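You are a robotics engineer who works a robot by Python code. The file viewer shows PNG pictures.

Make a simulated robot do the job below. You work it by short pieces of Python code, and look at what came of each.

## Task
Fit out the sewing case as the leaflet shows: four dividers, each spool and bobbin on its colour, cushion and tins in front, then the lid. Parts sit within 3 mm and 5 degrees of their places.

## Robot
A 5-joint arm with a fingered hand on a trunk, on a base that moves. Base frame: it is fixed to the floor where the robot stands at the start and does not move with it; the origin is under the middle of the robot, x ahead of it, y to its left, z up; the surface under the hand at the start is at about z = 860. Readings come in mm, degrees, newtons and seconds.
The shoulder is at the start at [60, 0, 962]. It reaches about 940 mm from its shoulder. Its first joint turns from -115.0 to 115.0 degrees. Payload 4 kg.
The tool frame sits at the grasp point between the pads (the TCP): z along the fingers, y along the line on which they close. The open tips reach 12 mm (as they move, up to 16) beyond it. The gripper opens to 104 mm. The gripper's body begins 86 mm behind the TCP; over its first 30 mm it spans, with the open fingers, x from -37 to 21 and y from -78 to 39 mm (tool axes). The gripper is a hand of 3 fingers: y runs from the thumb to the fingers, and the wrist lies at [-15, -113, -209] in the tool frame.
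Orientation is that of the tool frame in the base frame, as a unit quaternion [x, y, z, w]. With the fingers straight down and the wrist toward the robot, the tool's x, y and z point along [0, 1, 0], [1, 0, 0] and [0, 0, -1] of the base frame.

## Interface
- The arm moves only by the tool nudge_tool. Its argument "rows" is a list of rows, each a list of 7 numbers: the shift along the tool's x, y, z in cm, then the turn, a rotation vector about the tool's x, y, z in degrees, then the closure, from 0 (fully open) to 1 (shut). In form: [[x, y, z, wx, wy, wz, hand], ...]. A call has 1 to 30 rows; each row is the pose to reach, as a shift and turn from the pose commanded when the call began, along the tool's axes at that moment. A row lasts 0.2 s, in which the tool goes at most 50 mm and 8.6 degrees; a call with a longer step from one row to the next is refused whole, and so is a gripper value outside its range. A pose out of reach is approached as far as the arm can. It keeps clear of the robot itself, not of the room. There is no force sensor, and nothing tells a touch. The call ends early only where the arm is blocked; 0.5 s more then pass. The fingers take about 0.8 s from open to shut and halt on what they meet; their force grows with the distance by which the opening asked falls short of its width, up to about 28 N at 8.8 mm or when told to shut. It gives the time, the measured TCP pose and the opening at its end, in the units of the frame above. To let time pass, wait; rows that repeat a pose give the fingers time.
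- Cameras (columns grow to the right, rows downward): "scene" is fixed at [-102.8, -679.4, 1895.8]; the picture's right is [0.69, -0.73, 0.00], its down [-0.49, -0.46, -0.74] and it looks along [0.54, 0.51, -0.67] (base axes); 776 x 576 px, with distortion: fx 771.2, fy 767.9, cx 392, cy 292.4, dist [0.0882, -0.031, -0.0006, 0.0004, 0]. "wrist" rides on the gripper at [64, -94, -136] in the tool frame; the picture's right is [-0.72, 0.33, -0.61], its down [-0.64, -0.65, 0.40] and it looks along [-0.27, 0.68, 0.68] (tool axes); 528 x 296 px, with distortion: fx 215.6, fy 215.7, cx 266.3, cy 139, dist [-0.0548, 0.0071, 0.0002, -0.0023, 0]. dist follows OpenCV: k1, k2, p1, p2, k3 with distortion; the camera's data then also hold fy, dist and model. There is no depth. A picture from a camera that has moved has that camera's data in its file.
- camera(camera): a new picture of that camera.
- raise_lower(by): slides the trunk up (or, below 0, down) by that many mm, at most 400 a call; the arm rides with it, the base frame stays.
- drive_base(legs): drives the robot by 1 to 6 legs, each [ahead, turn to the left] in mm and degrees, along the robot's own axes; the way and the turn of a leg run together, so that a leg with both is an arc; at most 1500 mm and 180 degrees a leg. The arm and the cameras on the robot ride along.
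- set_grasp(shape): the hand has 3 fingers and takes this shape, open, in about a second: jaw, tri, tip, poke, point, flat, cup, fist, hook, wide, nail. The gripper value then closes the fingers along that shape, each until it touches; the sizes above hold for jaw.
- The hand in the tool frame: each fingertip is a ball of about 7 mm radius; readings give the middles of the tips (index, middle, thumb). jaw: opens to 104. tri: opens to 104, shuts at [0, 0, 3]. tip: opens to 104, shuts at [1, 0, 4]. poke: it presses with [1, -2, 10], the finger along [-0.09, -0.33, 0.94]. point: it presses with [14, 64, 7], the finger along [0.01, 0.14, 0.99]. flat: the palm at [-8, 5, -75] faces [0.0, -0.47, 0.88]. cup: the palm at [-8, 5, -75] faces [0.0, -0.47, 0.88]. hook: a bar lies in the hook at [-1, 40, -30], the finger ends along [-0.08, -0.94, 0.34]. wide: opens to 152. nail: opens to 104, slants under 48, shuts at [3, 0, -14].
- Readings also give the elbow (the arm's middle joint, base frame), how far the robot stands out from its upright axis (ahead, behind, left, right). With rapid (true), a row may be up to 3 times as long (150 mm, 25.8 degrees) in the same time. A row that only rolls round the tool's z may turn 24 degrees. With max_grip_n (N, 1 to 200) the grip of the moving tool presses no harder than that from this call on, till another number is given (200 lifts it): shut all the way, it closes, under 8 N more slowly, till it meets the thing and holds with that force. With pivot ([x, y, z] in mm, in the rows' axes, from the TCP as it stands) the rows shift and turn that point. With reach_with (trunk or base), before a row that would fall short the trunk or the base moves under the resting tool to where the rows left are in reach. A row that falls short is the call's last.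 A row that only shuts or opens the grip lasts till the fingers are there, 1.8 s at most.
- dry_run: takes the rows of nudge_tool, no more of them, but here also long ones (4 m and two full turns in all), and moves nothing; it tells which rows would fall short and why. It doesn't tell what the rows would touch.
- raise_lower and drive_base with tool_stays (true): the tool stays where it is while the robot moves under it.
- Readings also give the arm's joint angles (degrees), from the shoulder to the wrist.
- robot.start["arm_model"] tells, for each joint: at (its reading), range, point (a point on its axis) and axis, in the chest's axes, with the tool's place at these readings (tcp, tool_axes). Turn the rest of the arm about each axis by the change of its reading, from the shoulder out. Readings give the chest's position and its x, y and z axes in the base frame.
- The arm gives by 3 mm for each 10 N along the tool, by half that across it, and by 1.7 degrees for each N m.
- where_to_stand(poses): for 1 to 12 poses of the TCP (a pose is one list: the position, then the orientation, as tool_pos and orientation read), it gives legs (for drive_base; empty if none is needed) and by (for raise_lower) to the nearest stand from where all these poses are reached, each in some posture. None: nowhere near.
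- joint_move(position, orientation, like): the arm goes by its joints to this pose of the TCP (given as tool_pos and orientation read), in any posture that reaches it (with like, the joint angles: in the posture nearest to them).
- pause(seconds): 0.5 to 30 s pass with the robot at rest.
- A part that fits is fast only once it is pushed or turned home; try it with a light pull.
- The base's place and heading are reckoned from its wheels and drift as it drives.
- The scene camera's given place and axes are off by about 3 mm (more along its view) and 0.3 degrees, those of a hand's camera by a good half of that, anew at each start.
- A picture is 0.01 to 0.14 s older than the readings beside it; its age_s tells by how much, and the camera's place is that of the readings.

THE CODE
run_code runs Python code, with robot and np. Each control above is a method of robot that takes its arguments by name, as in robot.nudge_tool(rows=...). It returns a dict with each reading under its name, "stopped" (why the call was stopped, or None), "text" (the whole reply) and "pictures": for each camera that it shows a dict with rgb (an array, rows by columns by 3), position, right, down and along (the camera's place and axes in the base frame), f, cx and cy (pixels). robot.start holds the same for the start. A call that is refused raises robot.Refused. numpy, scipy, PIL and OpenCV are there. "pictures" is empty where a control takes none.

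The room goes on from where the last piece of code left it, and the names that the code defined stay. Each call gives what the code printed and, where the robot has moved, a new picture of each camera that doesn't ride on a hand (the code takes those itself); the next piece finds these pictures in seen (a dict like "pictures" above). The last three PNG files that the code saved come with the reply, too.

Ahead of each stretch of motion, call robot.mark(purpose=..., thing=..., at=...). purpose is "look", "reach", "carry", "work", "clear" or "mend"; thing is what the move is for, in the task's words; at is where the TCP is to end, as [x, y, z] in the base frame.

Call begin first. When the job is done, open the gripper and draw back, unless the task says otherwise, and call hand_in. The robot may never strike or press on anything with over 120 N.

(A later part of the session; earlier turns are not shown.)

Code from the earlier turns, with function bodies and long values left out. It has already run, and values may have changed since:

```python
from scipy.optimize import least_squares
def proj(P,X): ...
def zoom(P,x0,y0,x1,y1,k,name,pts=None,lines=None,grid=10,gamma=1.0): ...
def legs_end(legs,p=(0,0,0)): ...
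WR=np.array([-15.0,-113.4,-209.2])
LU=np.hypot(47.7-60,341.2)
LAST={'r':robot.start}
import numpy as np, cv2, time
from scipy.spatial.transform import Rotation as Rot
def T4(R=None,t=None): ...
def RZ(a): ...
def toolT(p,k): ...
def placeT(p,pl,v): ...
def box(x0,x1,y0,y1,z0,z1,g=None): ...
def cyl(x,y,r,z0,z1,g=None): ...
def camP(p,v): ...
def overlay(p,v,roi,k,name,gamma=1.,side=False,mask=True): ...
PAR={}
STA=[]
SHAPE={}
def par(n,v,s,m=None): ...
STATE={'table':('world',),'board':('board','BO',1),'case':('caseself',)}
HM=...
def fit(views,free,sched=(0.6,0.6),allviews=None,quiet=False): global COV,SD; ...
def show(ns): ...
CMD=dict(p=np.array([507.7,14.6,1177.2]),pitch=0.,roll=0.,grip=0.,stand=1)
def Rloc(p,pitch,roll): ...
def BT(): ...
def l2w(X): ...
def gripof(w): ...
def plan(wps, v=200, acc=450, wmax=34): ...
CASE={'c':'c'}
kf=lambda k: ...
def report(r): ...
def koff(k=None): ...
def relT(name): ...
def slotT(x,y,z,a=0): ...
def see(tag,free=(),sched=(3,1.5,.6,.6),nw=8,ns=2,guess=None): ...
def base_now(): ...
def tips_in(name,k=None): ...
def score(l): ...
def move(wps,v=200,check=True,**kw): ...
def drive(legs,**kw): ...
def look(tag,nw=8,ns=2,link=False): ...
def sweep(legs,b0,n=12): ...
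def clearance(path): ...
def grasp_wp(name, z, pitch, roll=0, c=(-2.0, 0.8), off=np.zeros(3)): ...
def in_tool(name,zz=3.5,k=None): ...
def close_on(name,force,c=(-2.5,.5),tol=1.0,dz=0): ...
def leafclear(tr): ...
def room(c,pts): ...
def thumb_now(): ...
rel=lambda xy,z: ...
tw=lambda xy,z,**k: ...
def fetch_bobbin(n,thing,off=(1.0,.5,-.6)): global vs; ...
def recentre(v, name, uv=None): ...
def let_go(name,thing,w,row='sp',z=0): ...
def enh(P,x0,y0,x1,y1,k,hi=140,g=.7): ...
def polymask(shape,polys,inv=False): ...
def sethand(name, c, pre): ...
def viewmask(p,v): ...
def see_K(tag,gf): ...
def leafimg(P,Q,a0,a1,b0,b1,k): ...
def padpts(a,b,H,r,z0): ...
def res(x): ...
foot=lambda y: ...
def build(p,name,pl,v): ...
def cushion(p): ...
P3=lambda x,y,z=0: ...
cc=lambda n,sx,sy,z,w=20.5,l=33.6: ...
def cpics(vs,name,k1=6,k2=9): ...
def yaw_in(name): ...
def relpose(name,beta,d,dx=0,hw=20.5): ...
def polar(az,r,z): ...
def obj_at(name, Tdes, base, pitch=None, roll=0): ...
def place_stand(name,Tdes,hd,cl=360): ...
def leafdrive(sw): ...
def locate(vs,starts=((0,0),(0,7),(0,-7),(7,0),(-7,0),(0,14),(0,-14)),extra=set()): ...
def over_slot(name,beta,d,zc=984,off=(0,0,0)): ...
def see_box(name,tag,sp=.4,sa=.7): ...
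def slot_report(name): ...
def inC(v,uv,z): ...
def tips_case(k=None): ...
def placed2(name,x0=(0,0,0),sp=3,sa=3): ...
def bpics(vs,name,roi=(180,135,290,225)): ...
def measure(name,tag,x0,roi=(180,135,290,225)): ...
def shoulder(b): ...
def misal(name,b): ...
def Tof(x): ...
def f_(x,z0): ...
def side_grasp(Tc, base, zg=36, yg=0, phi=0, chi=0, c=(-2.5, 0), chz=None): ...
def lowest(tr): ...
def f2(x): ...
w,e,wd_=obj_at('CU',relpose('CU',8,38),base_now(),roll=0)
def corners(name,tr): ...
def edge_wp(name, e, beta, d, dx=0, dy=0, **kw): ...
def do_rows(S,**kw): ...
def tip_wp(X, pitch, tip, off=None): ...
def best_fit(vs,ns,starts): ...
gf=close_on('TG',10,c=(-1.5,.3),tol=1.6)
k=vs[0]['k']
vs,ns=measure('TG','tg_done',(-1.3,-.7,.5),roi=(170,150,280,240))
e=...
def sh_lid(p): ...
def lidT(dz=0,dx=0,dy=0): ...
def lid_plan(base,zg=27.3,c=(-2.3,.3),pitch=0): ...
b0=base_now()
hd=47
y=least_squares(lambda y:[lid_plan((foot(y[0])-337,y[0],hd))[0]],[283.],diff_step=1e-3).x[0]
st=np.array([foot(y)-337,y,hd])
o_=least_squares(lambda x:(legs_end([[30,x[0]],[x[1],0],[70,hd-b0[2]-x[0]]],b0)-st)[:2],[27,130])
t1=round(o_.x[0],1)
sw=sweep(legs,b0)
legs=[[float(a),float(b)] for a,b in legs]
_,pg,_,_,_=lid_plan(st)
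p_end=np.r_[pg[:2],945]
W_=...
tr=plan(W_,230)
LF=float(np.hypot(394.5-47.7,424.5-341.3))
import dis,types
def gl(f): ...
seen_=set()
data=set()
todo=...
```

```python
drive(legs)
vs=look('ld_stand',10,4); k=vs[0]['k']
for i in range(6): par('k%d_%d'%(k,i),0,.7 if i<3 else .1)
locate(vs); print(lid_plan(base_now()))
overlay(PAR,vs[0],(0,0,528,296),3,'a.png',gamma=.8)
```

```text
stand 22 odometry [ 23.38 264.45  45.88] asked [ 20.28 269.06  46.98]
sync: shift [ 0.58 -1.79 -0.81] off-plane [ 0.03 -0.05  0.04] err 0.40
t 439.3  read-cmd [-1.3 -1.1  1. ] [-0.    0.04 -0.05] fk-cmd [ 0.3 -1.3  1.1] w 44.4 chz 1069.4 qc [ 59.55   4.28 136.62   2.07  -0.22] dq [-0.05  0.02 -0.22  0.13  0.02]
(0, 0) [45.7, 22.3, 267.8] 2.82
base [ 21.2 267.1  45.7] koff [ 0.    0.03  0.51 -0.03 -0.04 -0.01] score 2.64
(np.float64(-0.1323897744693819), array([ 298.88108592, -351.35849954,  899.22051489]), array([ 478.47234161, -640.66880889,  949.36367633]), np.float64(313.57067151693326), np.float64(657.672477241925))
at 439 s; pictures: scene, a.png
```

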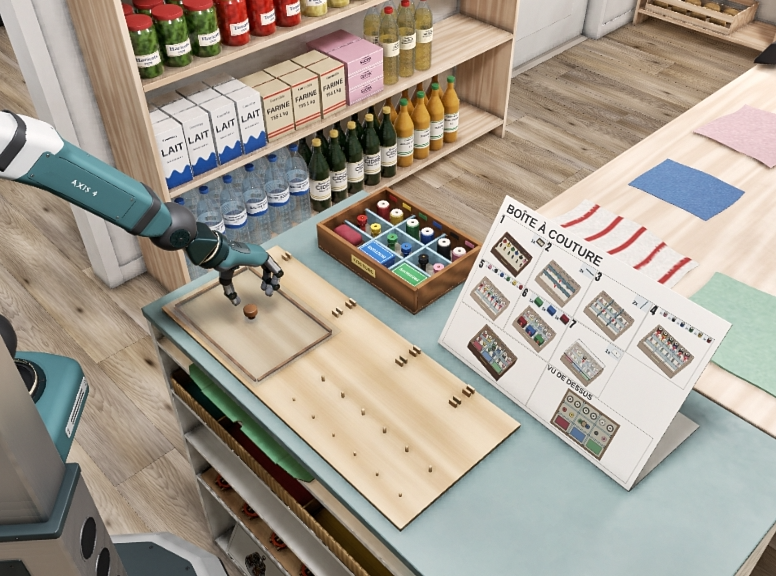

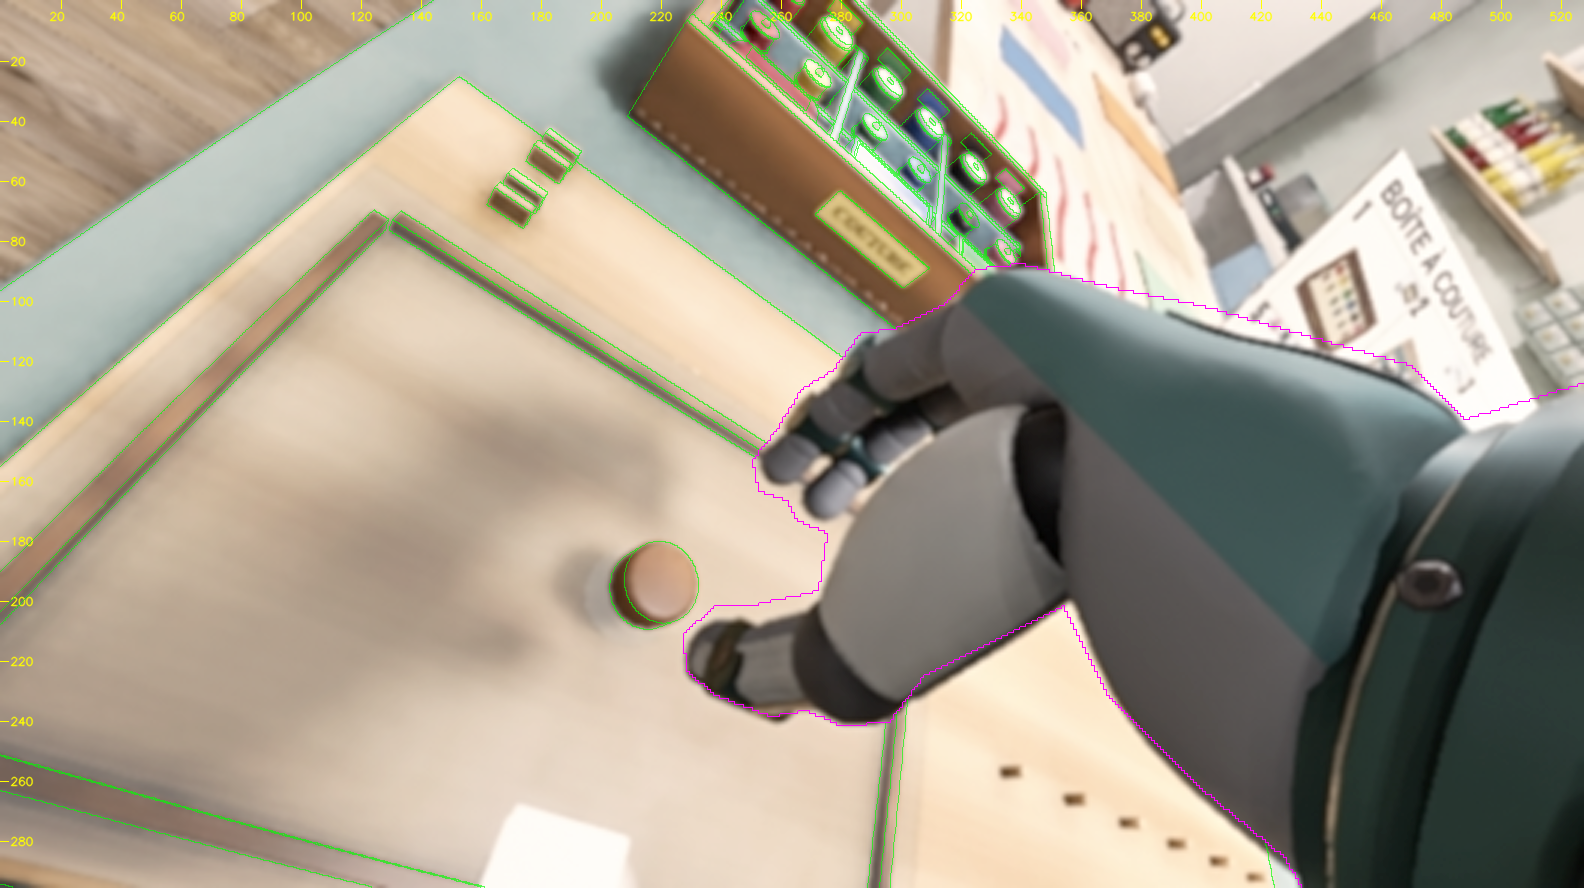

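```python
w=grasp_wp('LD',26.8,0.0,c=(-2.3,.2),off=np.array([0,0,.8]))
robot.mark(purpose='reach',thing='lid',at=[float(a) for a in l2w(w['p']).round(0)])
move([dict(p=w['p']+[0,0,20],pitch=0.0,roll=0,blend=14),dict(v=70,**w)],v=110)
vs=see('ld_pre',set(),nw=10); c_,h_=in_tool('LD'); tips_in('LD'); print(score(vs[0]['lin']))
overlay(PAR,vs[0],(0,0,400,296),4,'a.png',gamma=.8)
```

```text
t 440.4  read-cmd [-1.3 -0.2 -0.2] [-0.   -0.   -0.16] fk-cmd [-0.7 -1.5  0.6] w 44.4 chz 1069.4 qc [ 57.81  11.   138.95  -6.95   0.  ] dq [ 0.19  0.   -0.15  0.15 -0.1 ]
tiles 227 med shift 0.26 koff [-0.64  0.01  0.01  0.03  0.03 -0.14] reading [-1.03 -0.86  0.5  -0.01  0.07 -0.11]
LD axis at tips (tool x,y) [-1.76  0.55] height of tips on it 26.0 dir [-0.01 -0.05]
tcp in LD [-0.3  1.8 29.5] tips [[29.6, 3.8, 26.4], [28.0, -13.4, 26.0], [-30.0, 6.2, 26.9]]
2.603008787449383
at 440 s; pictures: scene, a.png
```

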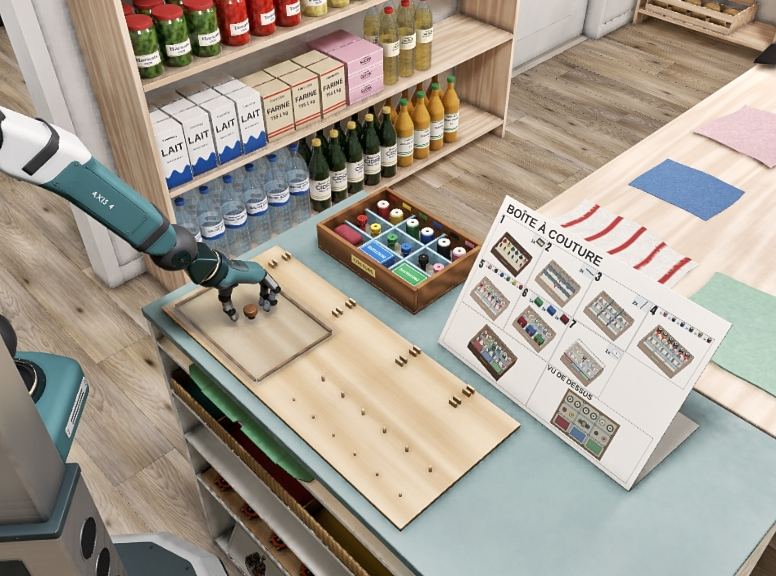

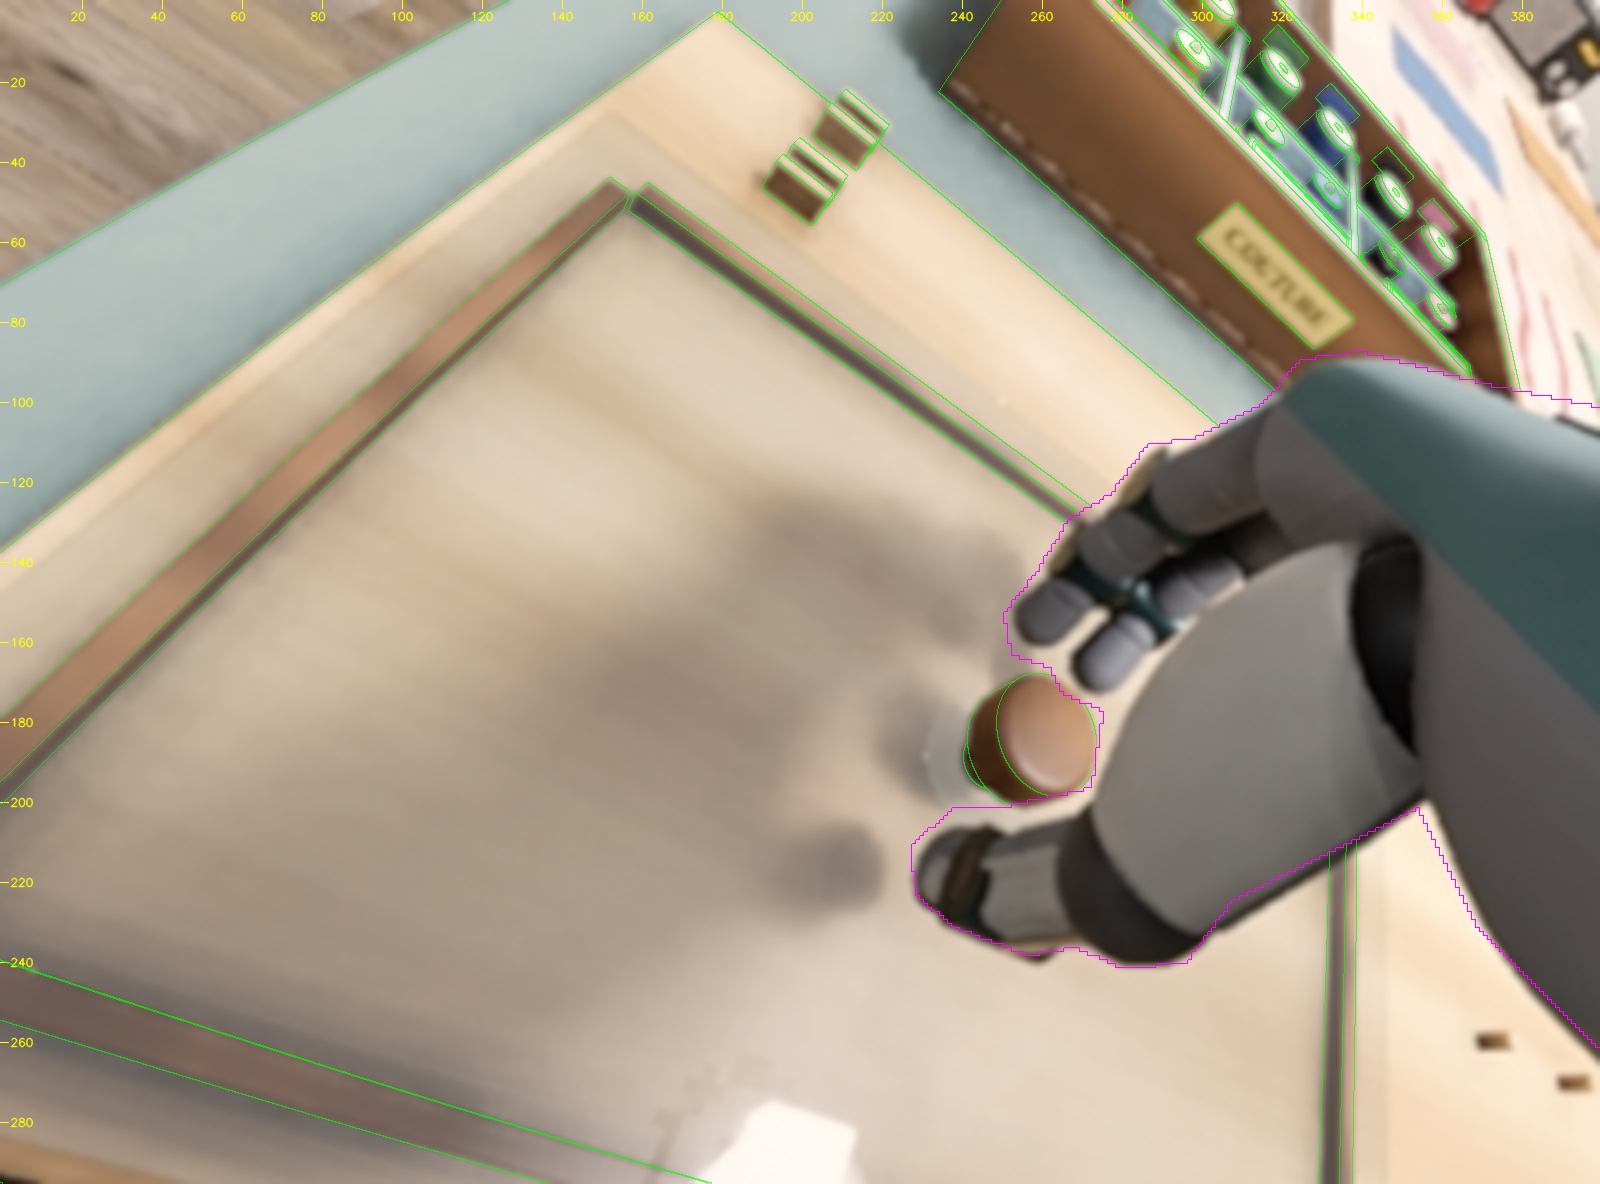

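```python
HM['LD']=HM[26]|HM[28]
gf=close_on('LD',20,c=(-1.76,.55))
vs=see('ld_grip',gf,(3,1.5,.6,.6),nw=10); print(np.round([PAR[n] for n in sorted(gf)],2),score(vs[0]['lin'])); tips_in('LD')
w,e,wd_=obj_at('LD',lidT(),base_now()); print(w,e,wd_)
overlay(PAR,vs[0],(0,0,400,296),4,'a.png',gamma=.8)
```

```text
Traceback (most recent call last):
  File "code241", line 1, in <module>
    HM['LD']=HM[26]|HM[28]
             ~~~~~~^~~~~~~
TypeError: unsupported operand type(s) for |: 'list' and 'list'
at 440 s; pictures: none, as the robot has not moved
```

```python
print(HM[26],HM[28])
HM['LD']=HM[26]
gf=close_on('LD',20,c=(-1.76,.55))
vs=see('ld_grip',gf,(3,1.5,.6,.6),nw=10); print(np.round([PAR[n] for n in sorted(gf)],2),score(vs[0]['lin'])); tips_in('LD')
w,e,wd_=obj_at('LD',lidT(),base_now()); print(w,e,wd_)
overlay(PAR,vs[0],(0,0,400,296),4,'a.png',gamma=.8)
```

```text
[[(528, 128), (488, 140), (470, 122), (400, 102), (370, 96), (340, 88), (325, 90), (315, 102), (297, 113), (280, 120), (273, 131), (263, 139), (255, 152), (247, 160), (250, 172), (262, 173), (264, 180), (273, 183), (274, 193), (246, 192), (235, 200), (236, 212), (244, 220), (262, 229), (275, 234), (292, 235), (305, 224), (354, 201), (370, 232), (400, 262), (428, 285), (434, 296), (528, 296)]] [[(528, 128), (488, 140), (470, 122), (400, 102), (370, 96), (340, 88), (325, 90), (315, 102), (297, 113), (280, 120), (273, 131), (263, 139), (255, 151), (248, 160), (250, 167), (258, 169), (264, 172), (266, 179), (276, 180), (272, 195), (256, 198), (245, 197), (236, 201), (231, 210), (233, 217), (244, 223), (262, 231), (275, 234), (292, 235), (305, 224), (354, 201), (370, 232), (400, 262), (428, 285), (434, 296), (528, 296)]]
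LD axis at tips (tool x,y) [-1.76  0.55] height of tips on it 26.0 dir [-0.01 -0.05]
t 442.3  read-cmd [-1.1 -0.4  0.2] [ 0.01  0.1  -0.17] fk-cmd [-0.7 -1.5  0.6] w 17.8 chz 1069.4 qc [ 57.81  11.   138.95  -6.95   0.  ] dq [ 0.19  0.   -0.15  0.15 -0.1 ]
[[6.3, 14.1, 4.1], [-10.5, 16.0, 4.2], [0.3, -17.0, 3.3]]
tiles 224 med shift 0.21 koff [-0.05  0.03  0.29 -0.1   0.03 -0.14] reading [-0.91 -0.96  0.68 -0.04  0.05 -0.11]
[-0.49 -0.46 -0.77  0.52  0.98  0.28] 2.6126570398179103
tcp in LD [-0.3  2.6 30.3] tips [[14.7, 6.5, 26.4], [13.9, -10.4, 26.4], [-17.0, 5.5, 26.7]]
{'p': array([ 478.27330457, -640.3751968 ,  948.83139983]), 'pitch': np.float64(0.9408275034394991), 'roll': 0} [ 0.38112156 -0.00096475  0.29006885] 654.0623041578754
at 442 s; pictures: scene, a.png
```

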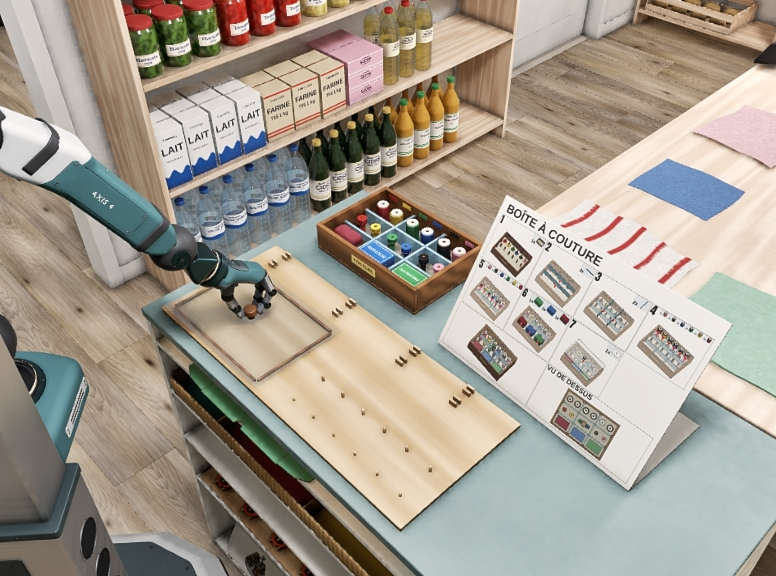

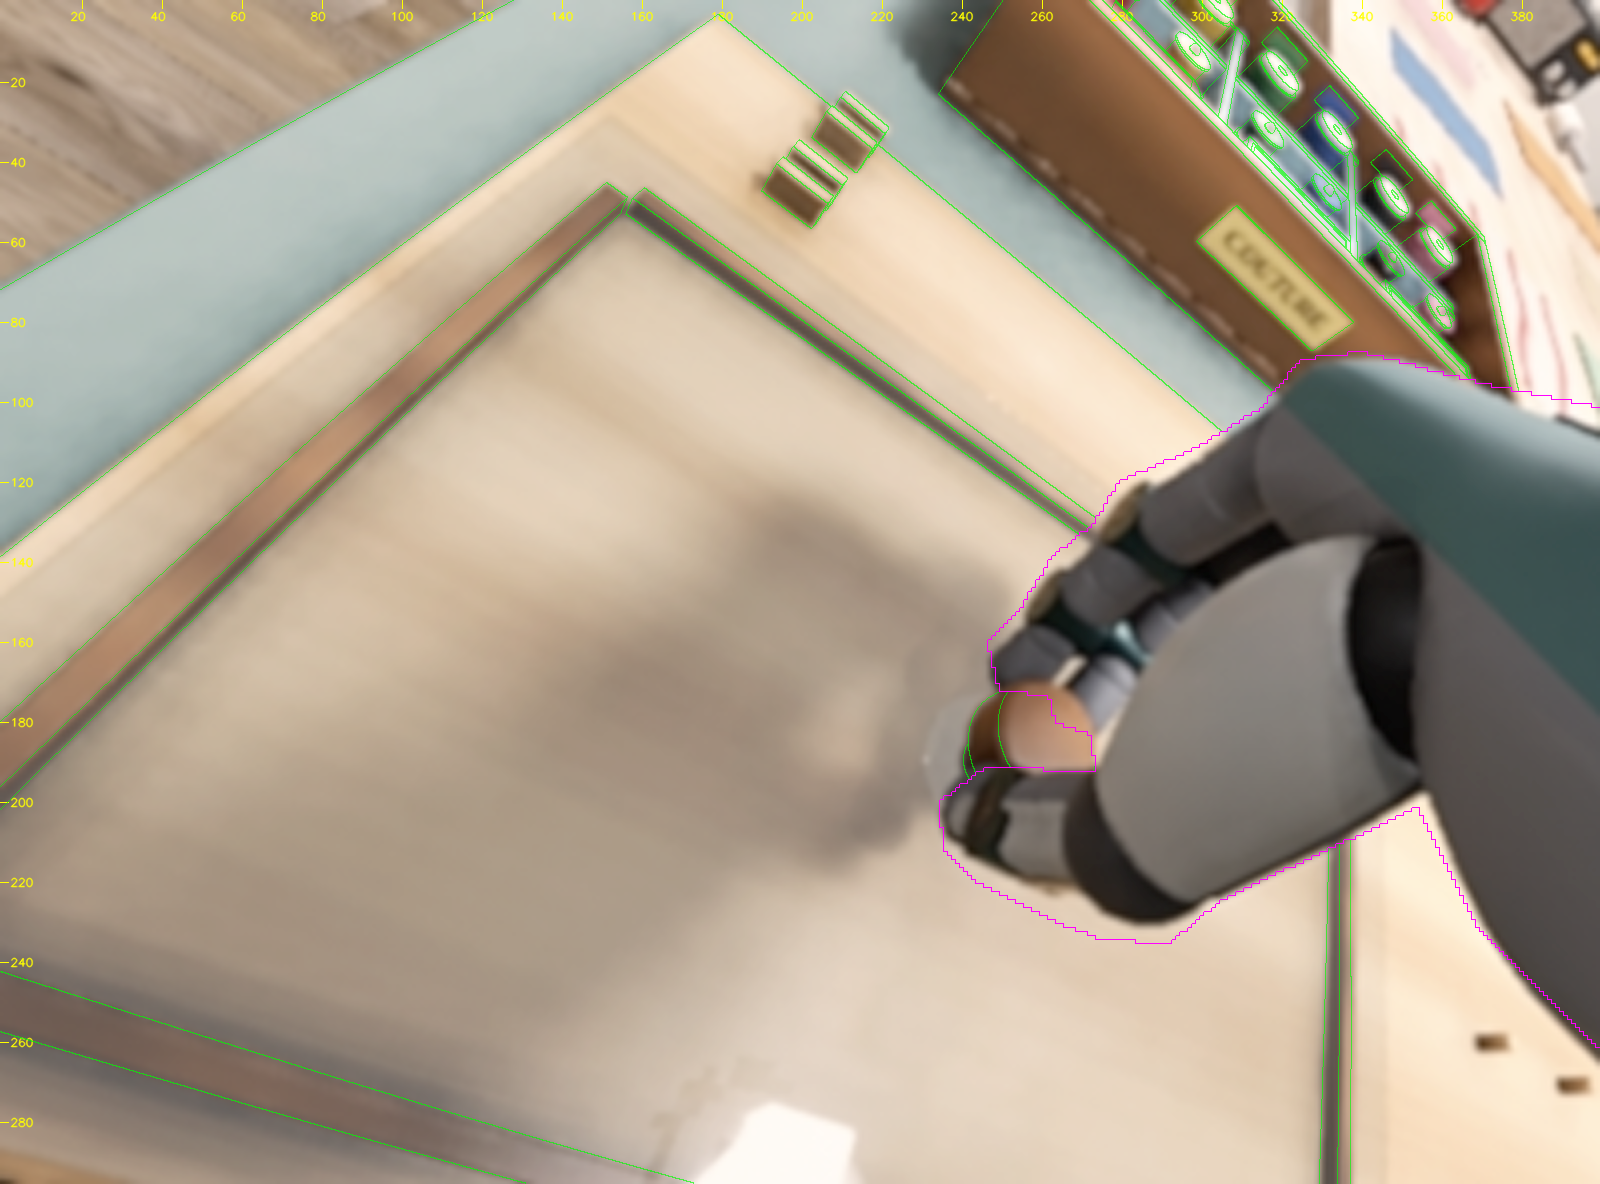

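```python
w,e,wd_=obj_at('LD',lidT(16),base_now(),pitch=0.3); w['p']=w['p']-np.array([.5,-1,0]); print(w,e)
p0=CMD['p'].copy(); d=w['p']-p0
W_=[dict(p=p0+[0,0,25],v=70,blend=12),dict(p=np.r_[(p0+d*.22)[:2],978],blend=60),dict(p=np.r_[(p0+d*.9)[:2],978],blend=40,pitch=w['pitch']),dict(v=80,**w)]
tr=plan(W_,190); N=relT('LD')
for s in tr:
    T=np.linalg.inv(lidT(PAR['lph']))@BT()@T4(Rloc(s[:3],s[3],s[4]),s[:3])@N; print(T[:3,3].round(0),end=' ')
print(leafclear(tr))
robot.mark(purpose='carry',thing='lid',at=[814.,162.,949.])
move(W_,v=190)
vs=see_box('LD','ld_over',sp=.8,sa=1.0)
def lid_report():
    k=len(STA)-1; E=np.linalg.inv(lidT())@placeT(PAR,STATE['LD'],dict(k=k,case=CASE['c'])); rv_=np.degrees(Rot.from_matrix(E[:3,:3]).as_rotvec())
    print('lid rel. seat',E[:3,3].round(2),'rot',rv_.round(2),'corners',[(E@[sx*90,sy*135,0,1])[:3].round(1).tolist() for sx,sy in((1,1),(1,-1),(-1,-1),(-1,1))]); return E[:3,3],rv_
lid_report()
overlay(PAR,vs[0],(0,0,400,296),4,'a.png',gamma=.8); overlay(PAR,vs[1],(300,160,500,325),7,'b.png',gamma=.8)
```

```text
{'p': array([ 477.95285497, -639.66222945,  964.83682701]), 'pitch': np.float64(0.3), 'roll': 0} [0.48072003 0.63207391 0.287959  ]
[-336.   53.  -49.] [-334.   53.  -33.] [-318.   50.  -19.] [-292.   46.    1.] [-259.   41.   16.] [-224.   36.   23.] [-189.   30.   23.] [-153.   24.   23.] [-117.   19.   23.] [-81.  13.  23.] [-48.   8.  22.] [-23.   4.  17.] [-7.  1. 12.] [-1.  0. 10.] 196.09184649768747
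t 445.7  read-cmd [-0.8  1.7  2.2] [ 0.11  0.05 -0.01] fk-cmd [-0.8  0.6  3. ] w 14.7 chz 1069.4 qc [57.96 54.61 51.43 36.66 -0.  ] dq [ 0.04 -0.41  0.27  0.14  0.  ]
tiles 392 med shift 0.43 koff [-0.77  0.47  2.1  -0.04 -0.11  0.02] reading [-1.13  1.05  2.75 -0.01 -0.02 -0.07]
in-hand change [ 1.57  0.36 -0.12  1.07 -1.94  1.64] score 2.23
lid rel. seat [-0.32  0.41 17.96] rot [ 1.62 -1.41  1.94] corners [[85.0, 138.3, 24.0], [94.2, -131.4, 16.5], [-85.6, -137.5, 11.9], [-94.9, 132.3, 19.5]]
at 446 s; pictures: scene, a.png, b.png
```

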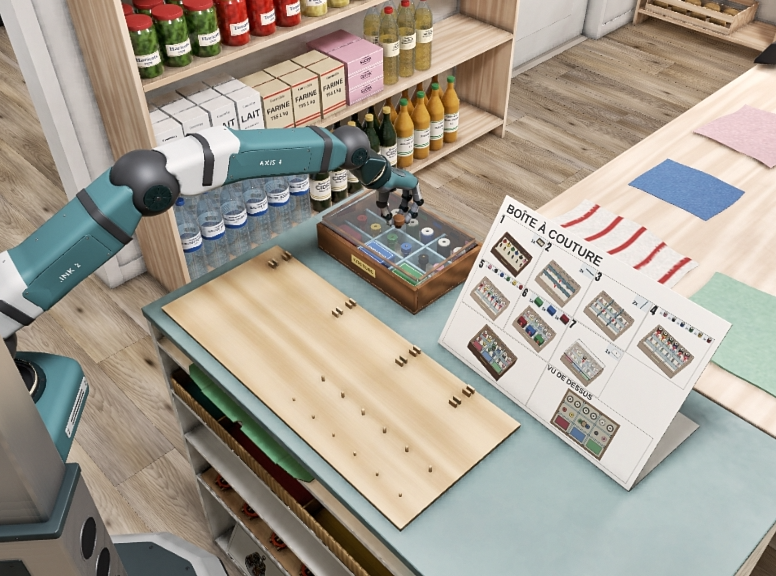

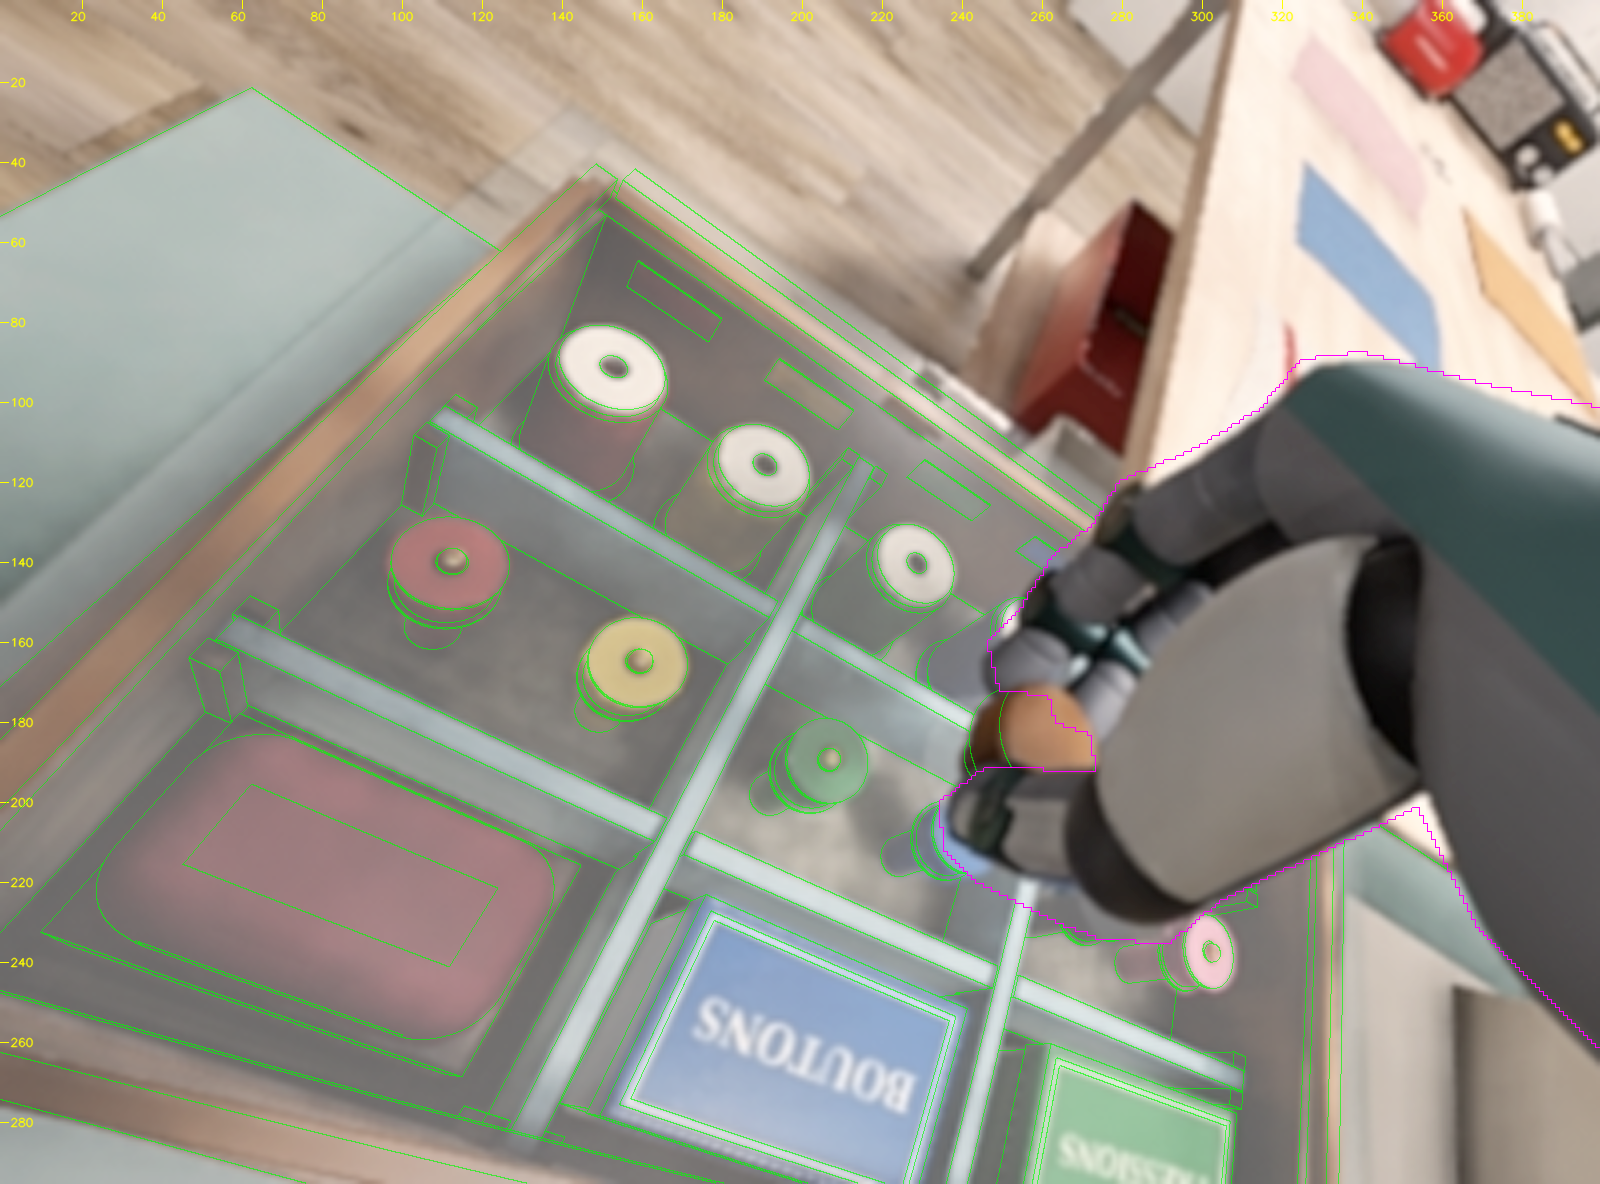

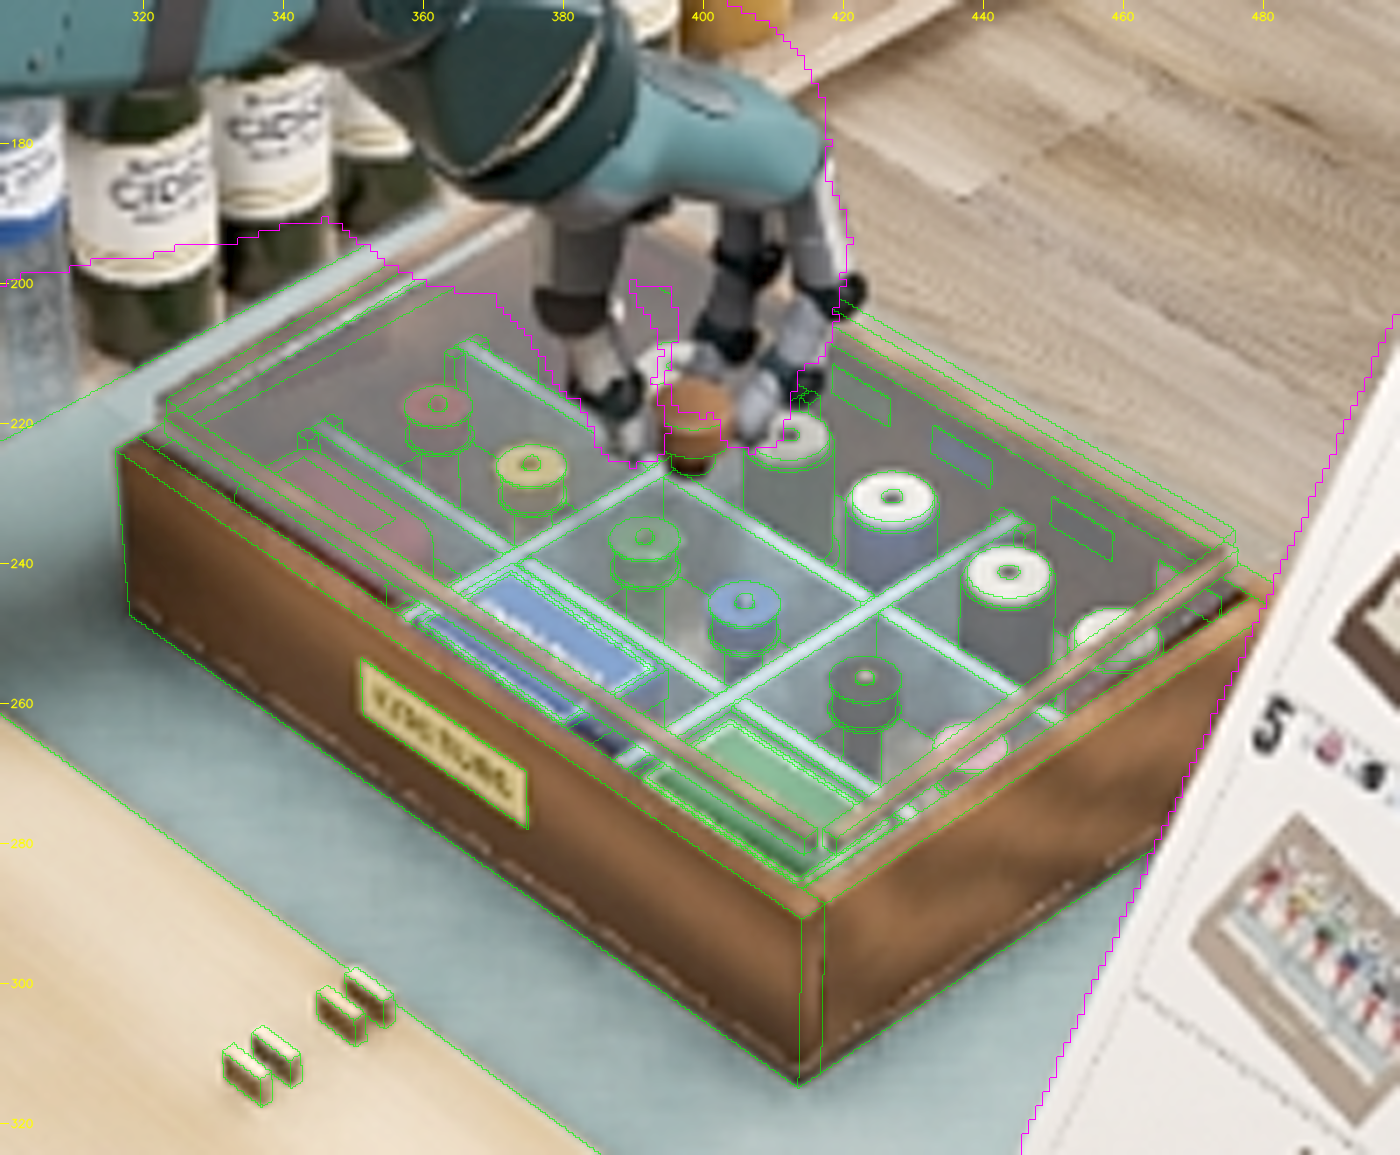

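```python
print(LAST['r']['fingertips'])
zoom(vs[0]['P'],0,0,400,296,4,'a.png',gamma=.9)
zoom(vs[1]['P'],305,165,495,315,8,'b.png',gamma=.85)
zoom(vs[0]['P'],110,15,210,90,14,'c.png',gamma=1.0)
```

```text
[[7.7, 12.9, 4.1], [-12.2, 15.3, 4.9], [0.3, -17.0, 3.3]]
at 446 s; pictures: a.png, b.png, c.png
```

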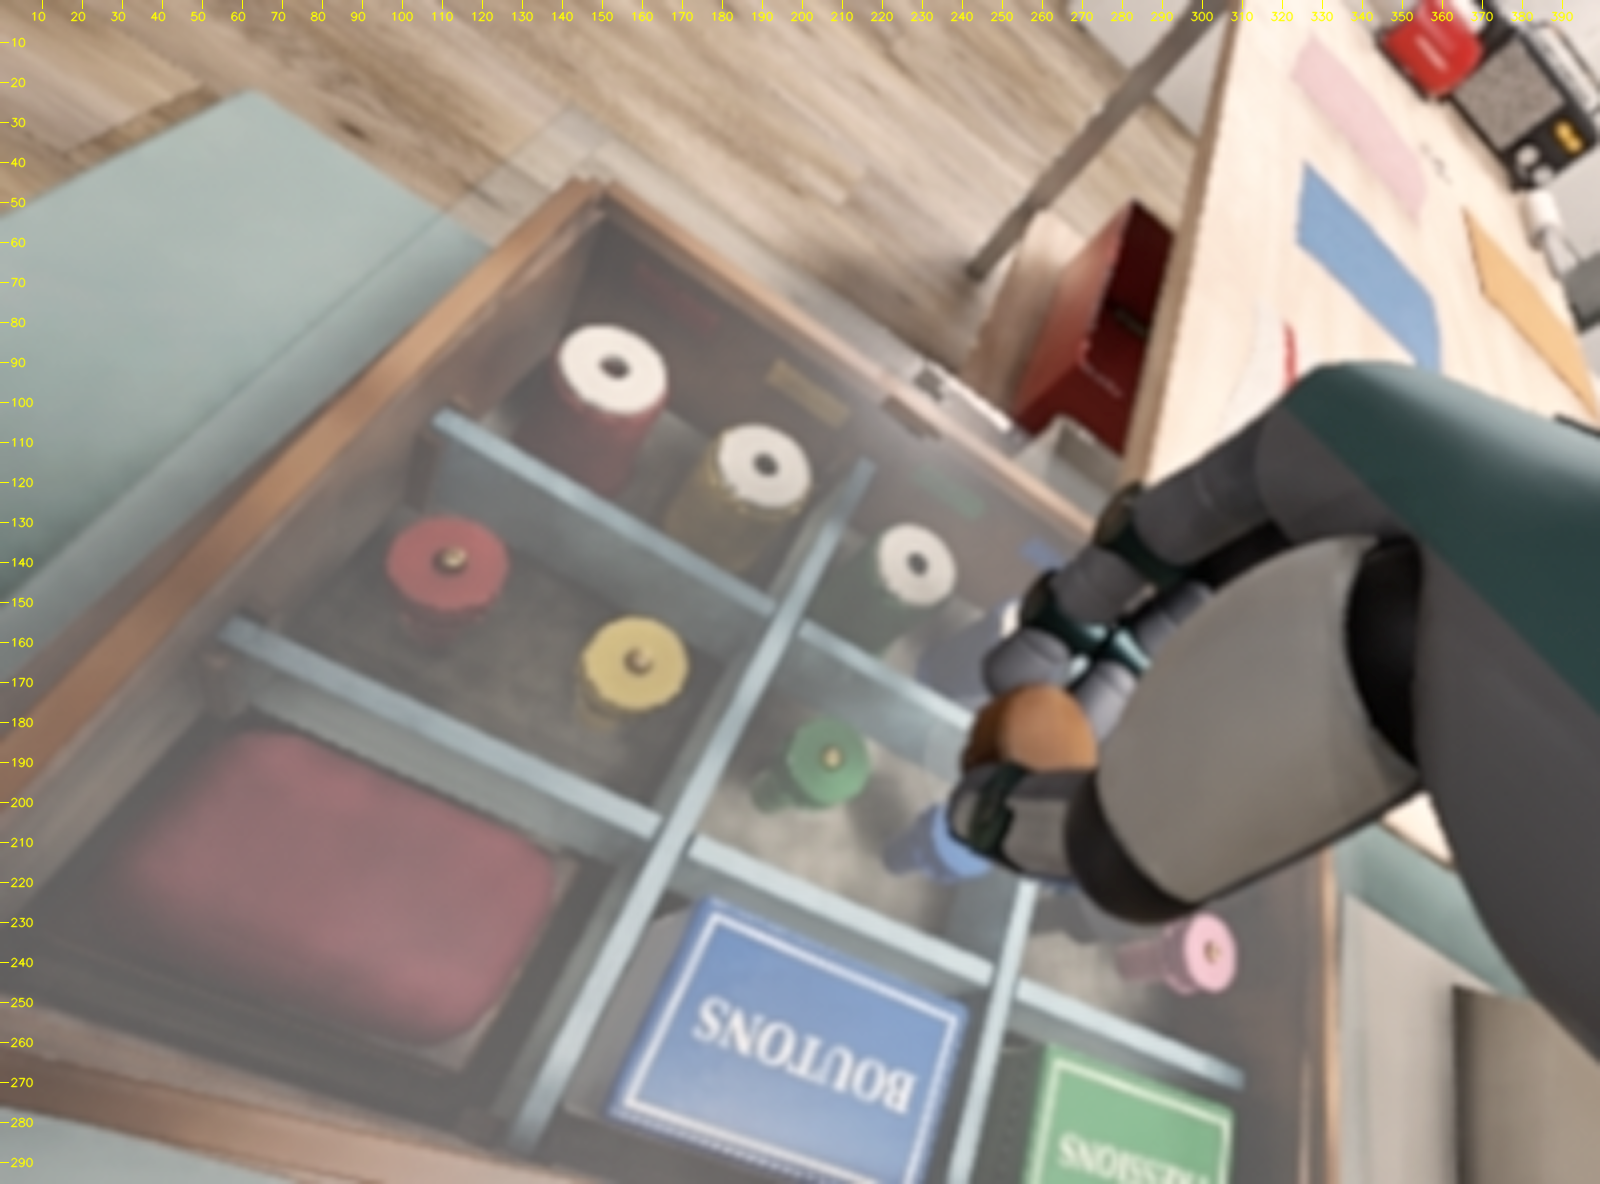

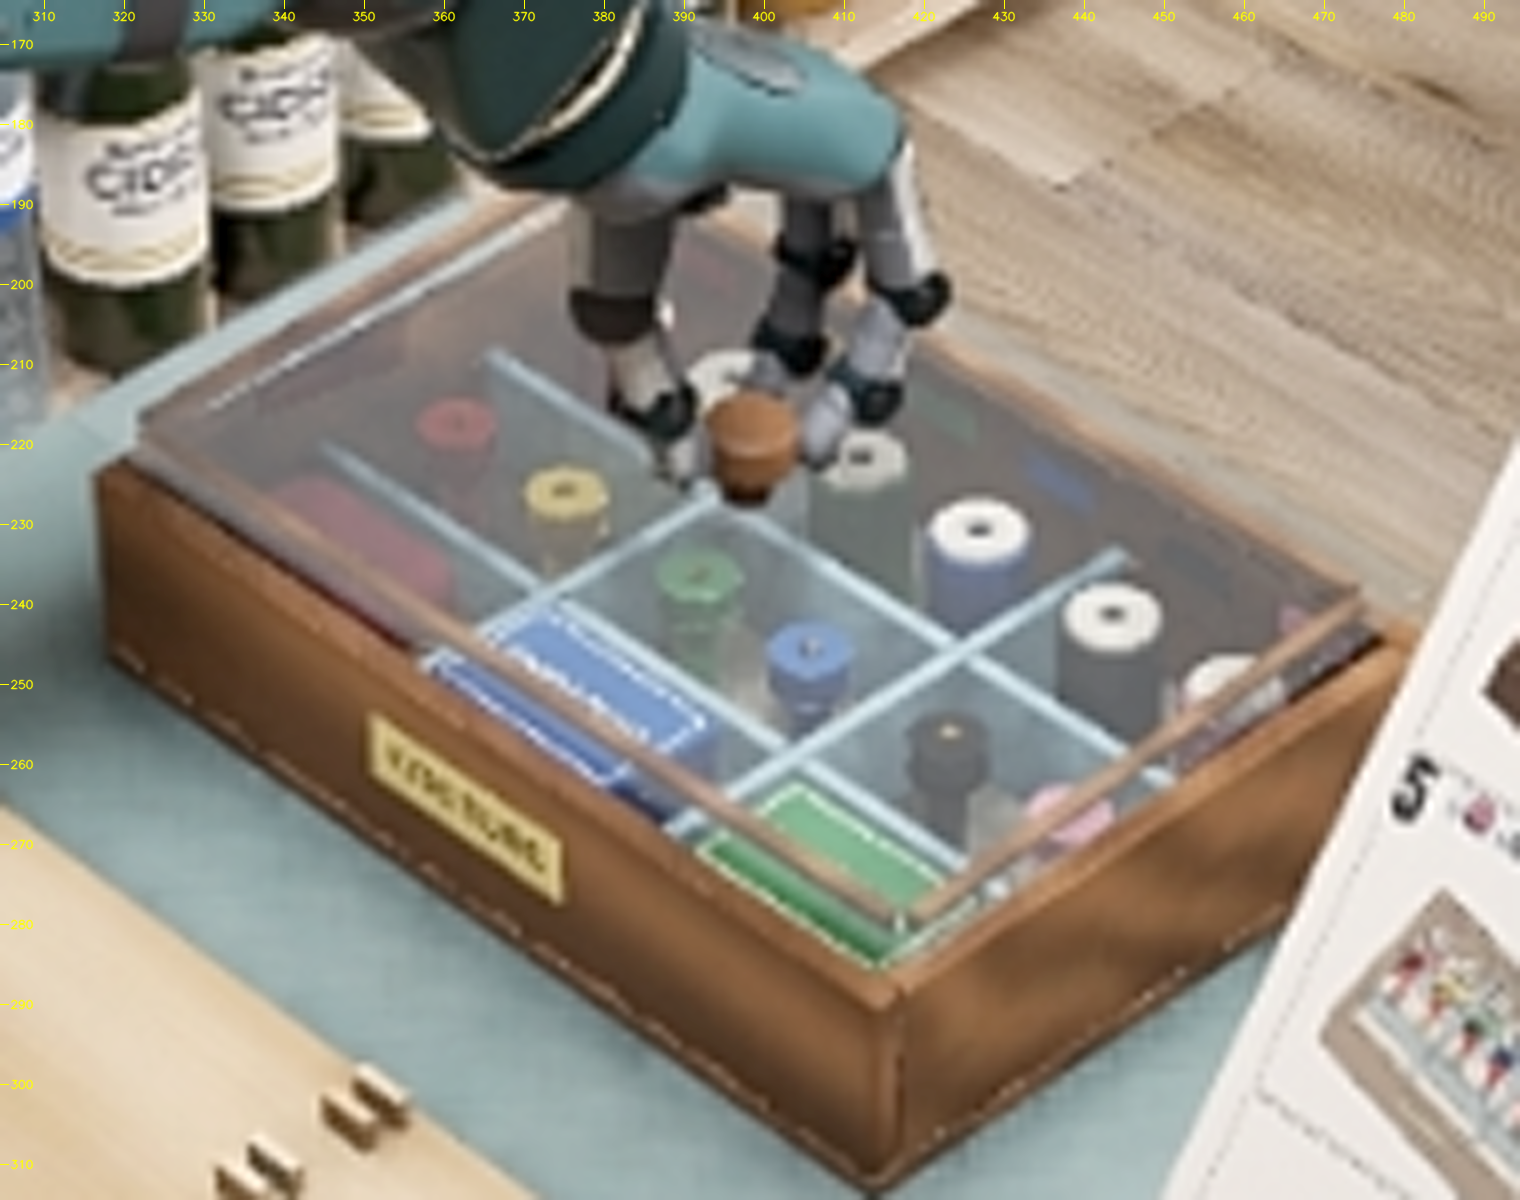

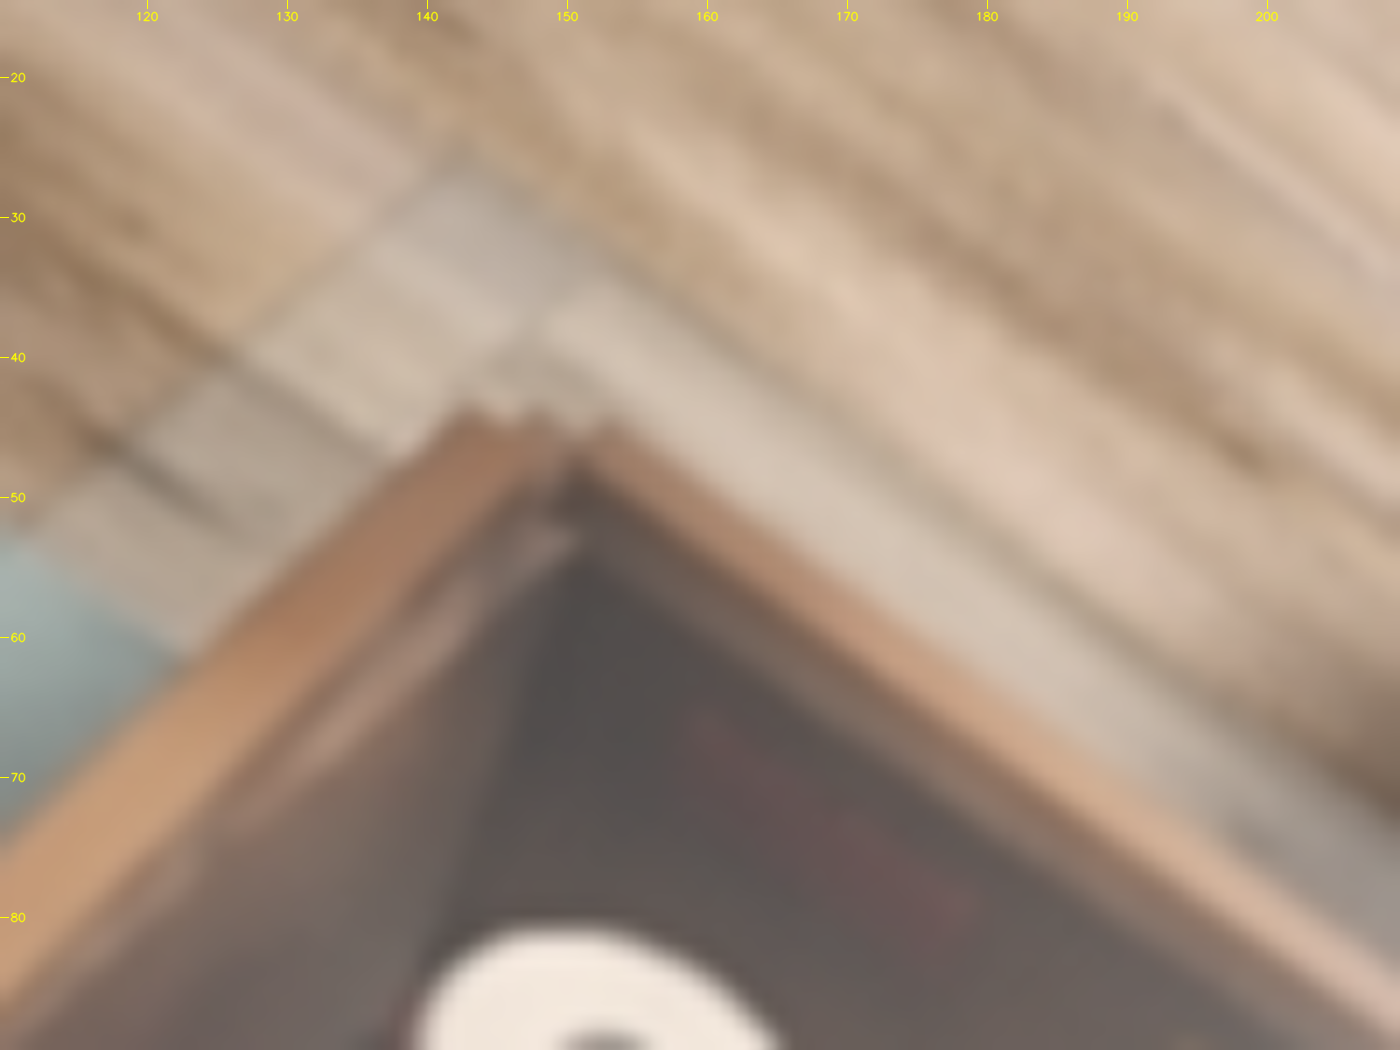

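```python
Qw=camP(PAR,vs[0]); Qs=camP(PAR,vs[1]); k=vs[0]['k']; X_,Y_,w_,h_,g_=[PAR[n] for n in('lpx','lpy','lpw','lph','lgap')]
ptsW=[((X_-g_,Y_,h_),(143,43.2)),((X_,Y_-g_,h_),(153,44.5))]
ptsS=[((-X_+w_/2,-Y_+g_,h_),(415.5,278.5)),((-X_+g_,-Y_+w_/2,h_),(419,278.3)),((X_-g_,-Y_+w_/2,h_),(474,239.7)),((X_-w_/2,-Y_+g_,h_),(473.8,238)),((-X_+g_,Y_-w_/2,h_),(322.5,216.3)),((0,0,PAR['hk']),(398.5,217.3))]
linW=[((-X_,Y_,h_),(X_,Y_,h_),[(122.5,62.3),(110,74),(60,123.5),(0,183.5)]),((X_,Y_,h_),(X_,-Y_,h_),[(210,83),(270,128.5)]),((-X_,Y_,h_),(-X_,-Y_,h_),[(0,277),(70,293.5)]),((-X_,-Y_,h_),(X_,-Y_,h_),[(333.5,215),(334.5,290)])]
S0=lidT()
def TL_(x): return S0@T4(Rot.from_rotvec(np.radians(x[3:])).as_matrix(),x[:3])
def dline(Q,T,a,b,uv):
    A=(T@np.r_[a,1])[:3]; B=(T@np.r_[b,1])[:3]; P_=np.array([proj(Q,A+(B-A)*t) for t in np.linspace(0,1,60)]); d=P_-uv; i=np.argmin((d**2).sum(1)); i=min(max(i,0),58); t=P_[i+1]-P_[i]; t/=np.linalg.norm(t); return t[0]*d[i,1]-t[1]*d[i,0]
def fl(x):
    T=TL_(x); return np.r_[np.concatenate([proj(Qw,(T@np.r_[X,1])[:3])-uv for X,uv in ptsW]),np.concatenate([proj(Qs,(T@np.r_[X,1])[:3])-uv for X,uv in ptsS]),[dline(Qw,T,a,b,np.array(u)) for a,b,us in linW for u in us]]
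o=least_squares(fl,[0,0,18,0,0,2],loss='soft_l1'); print(o.x.round(2),o.fun.round(1))
pre='gLDm_'; N=np.linalg.inv(toolT(PAR,k))@TL_(o.x)
for i in range(6): par(pre+str(i),0,1.0)
STATE['LD']=('held',pre,N); gf={pre+str(i) for i in range(6)}
for v in vs: v['state']['LD']=STATE['LD']
fit(vs,gf|kf(k),(1.5,.6,.6,.6),quiet=True); show(sorted(gf)); print(score(vs[0]['lin']),koff().round(2)); lid_report(); tips_in('LD')
overlay(PAR,vs[0],(0,0,400,296),4,'a.png',gamma=.8); overlay(PAR,vs[1],(300,160,500,325),7,'b.png',gamma=.8)
```

```text
[-3.31  0.46 17.87  2.52  0.89  3.06] [ 0.3 -0.1  0.2 -0.1  0.4  0.1 -0.5  0.3  0.4 -0.4  0.4 -0.3 -0.   0.1 -0.3  0.1  0.2  0.3 -0.4 -0.2  1.6 -0.4  0.9 -1.  -0.5  0.3]
gLDm_0 0.55(0.09), gLDm_1 -0.06(0.05), gLDm_2 -0.51(0.07), gLDm_3 -0.08(0.06), gLDm_4 -0.41(0.09), gLDm_5 0.14(0.05)
2.114359098604476 [-0.77  0.52  2.19 -0.04 -0.1   0.03]
lid rel. seat [-2.81  0.47 17.44] rot [2.44 0.48 3.19] corners [[79.6, 140.2, 22.6], [94.5, -129.2, 11.0], [-85.2, -139.2, 12.3], [-100.2, 130.1, 23.9]]
tcp in LD [ 0.7  3.1 30.9] tips [[15.0, 7.8, 26.8], [13.3, -12.2, 26.9], [-15.8, 6.8, 27.2]]
at 446 s; pictures: a.png, b.png
```

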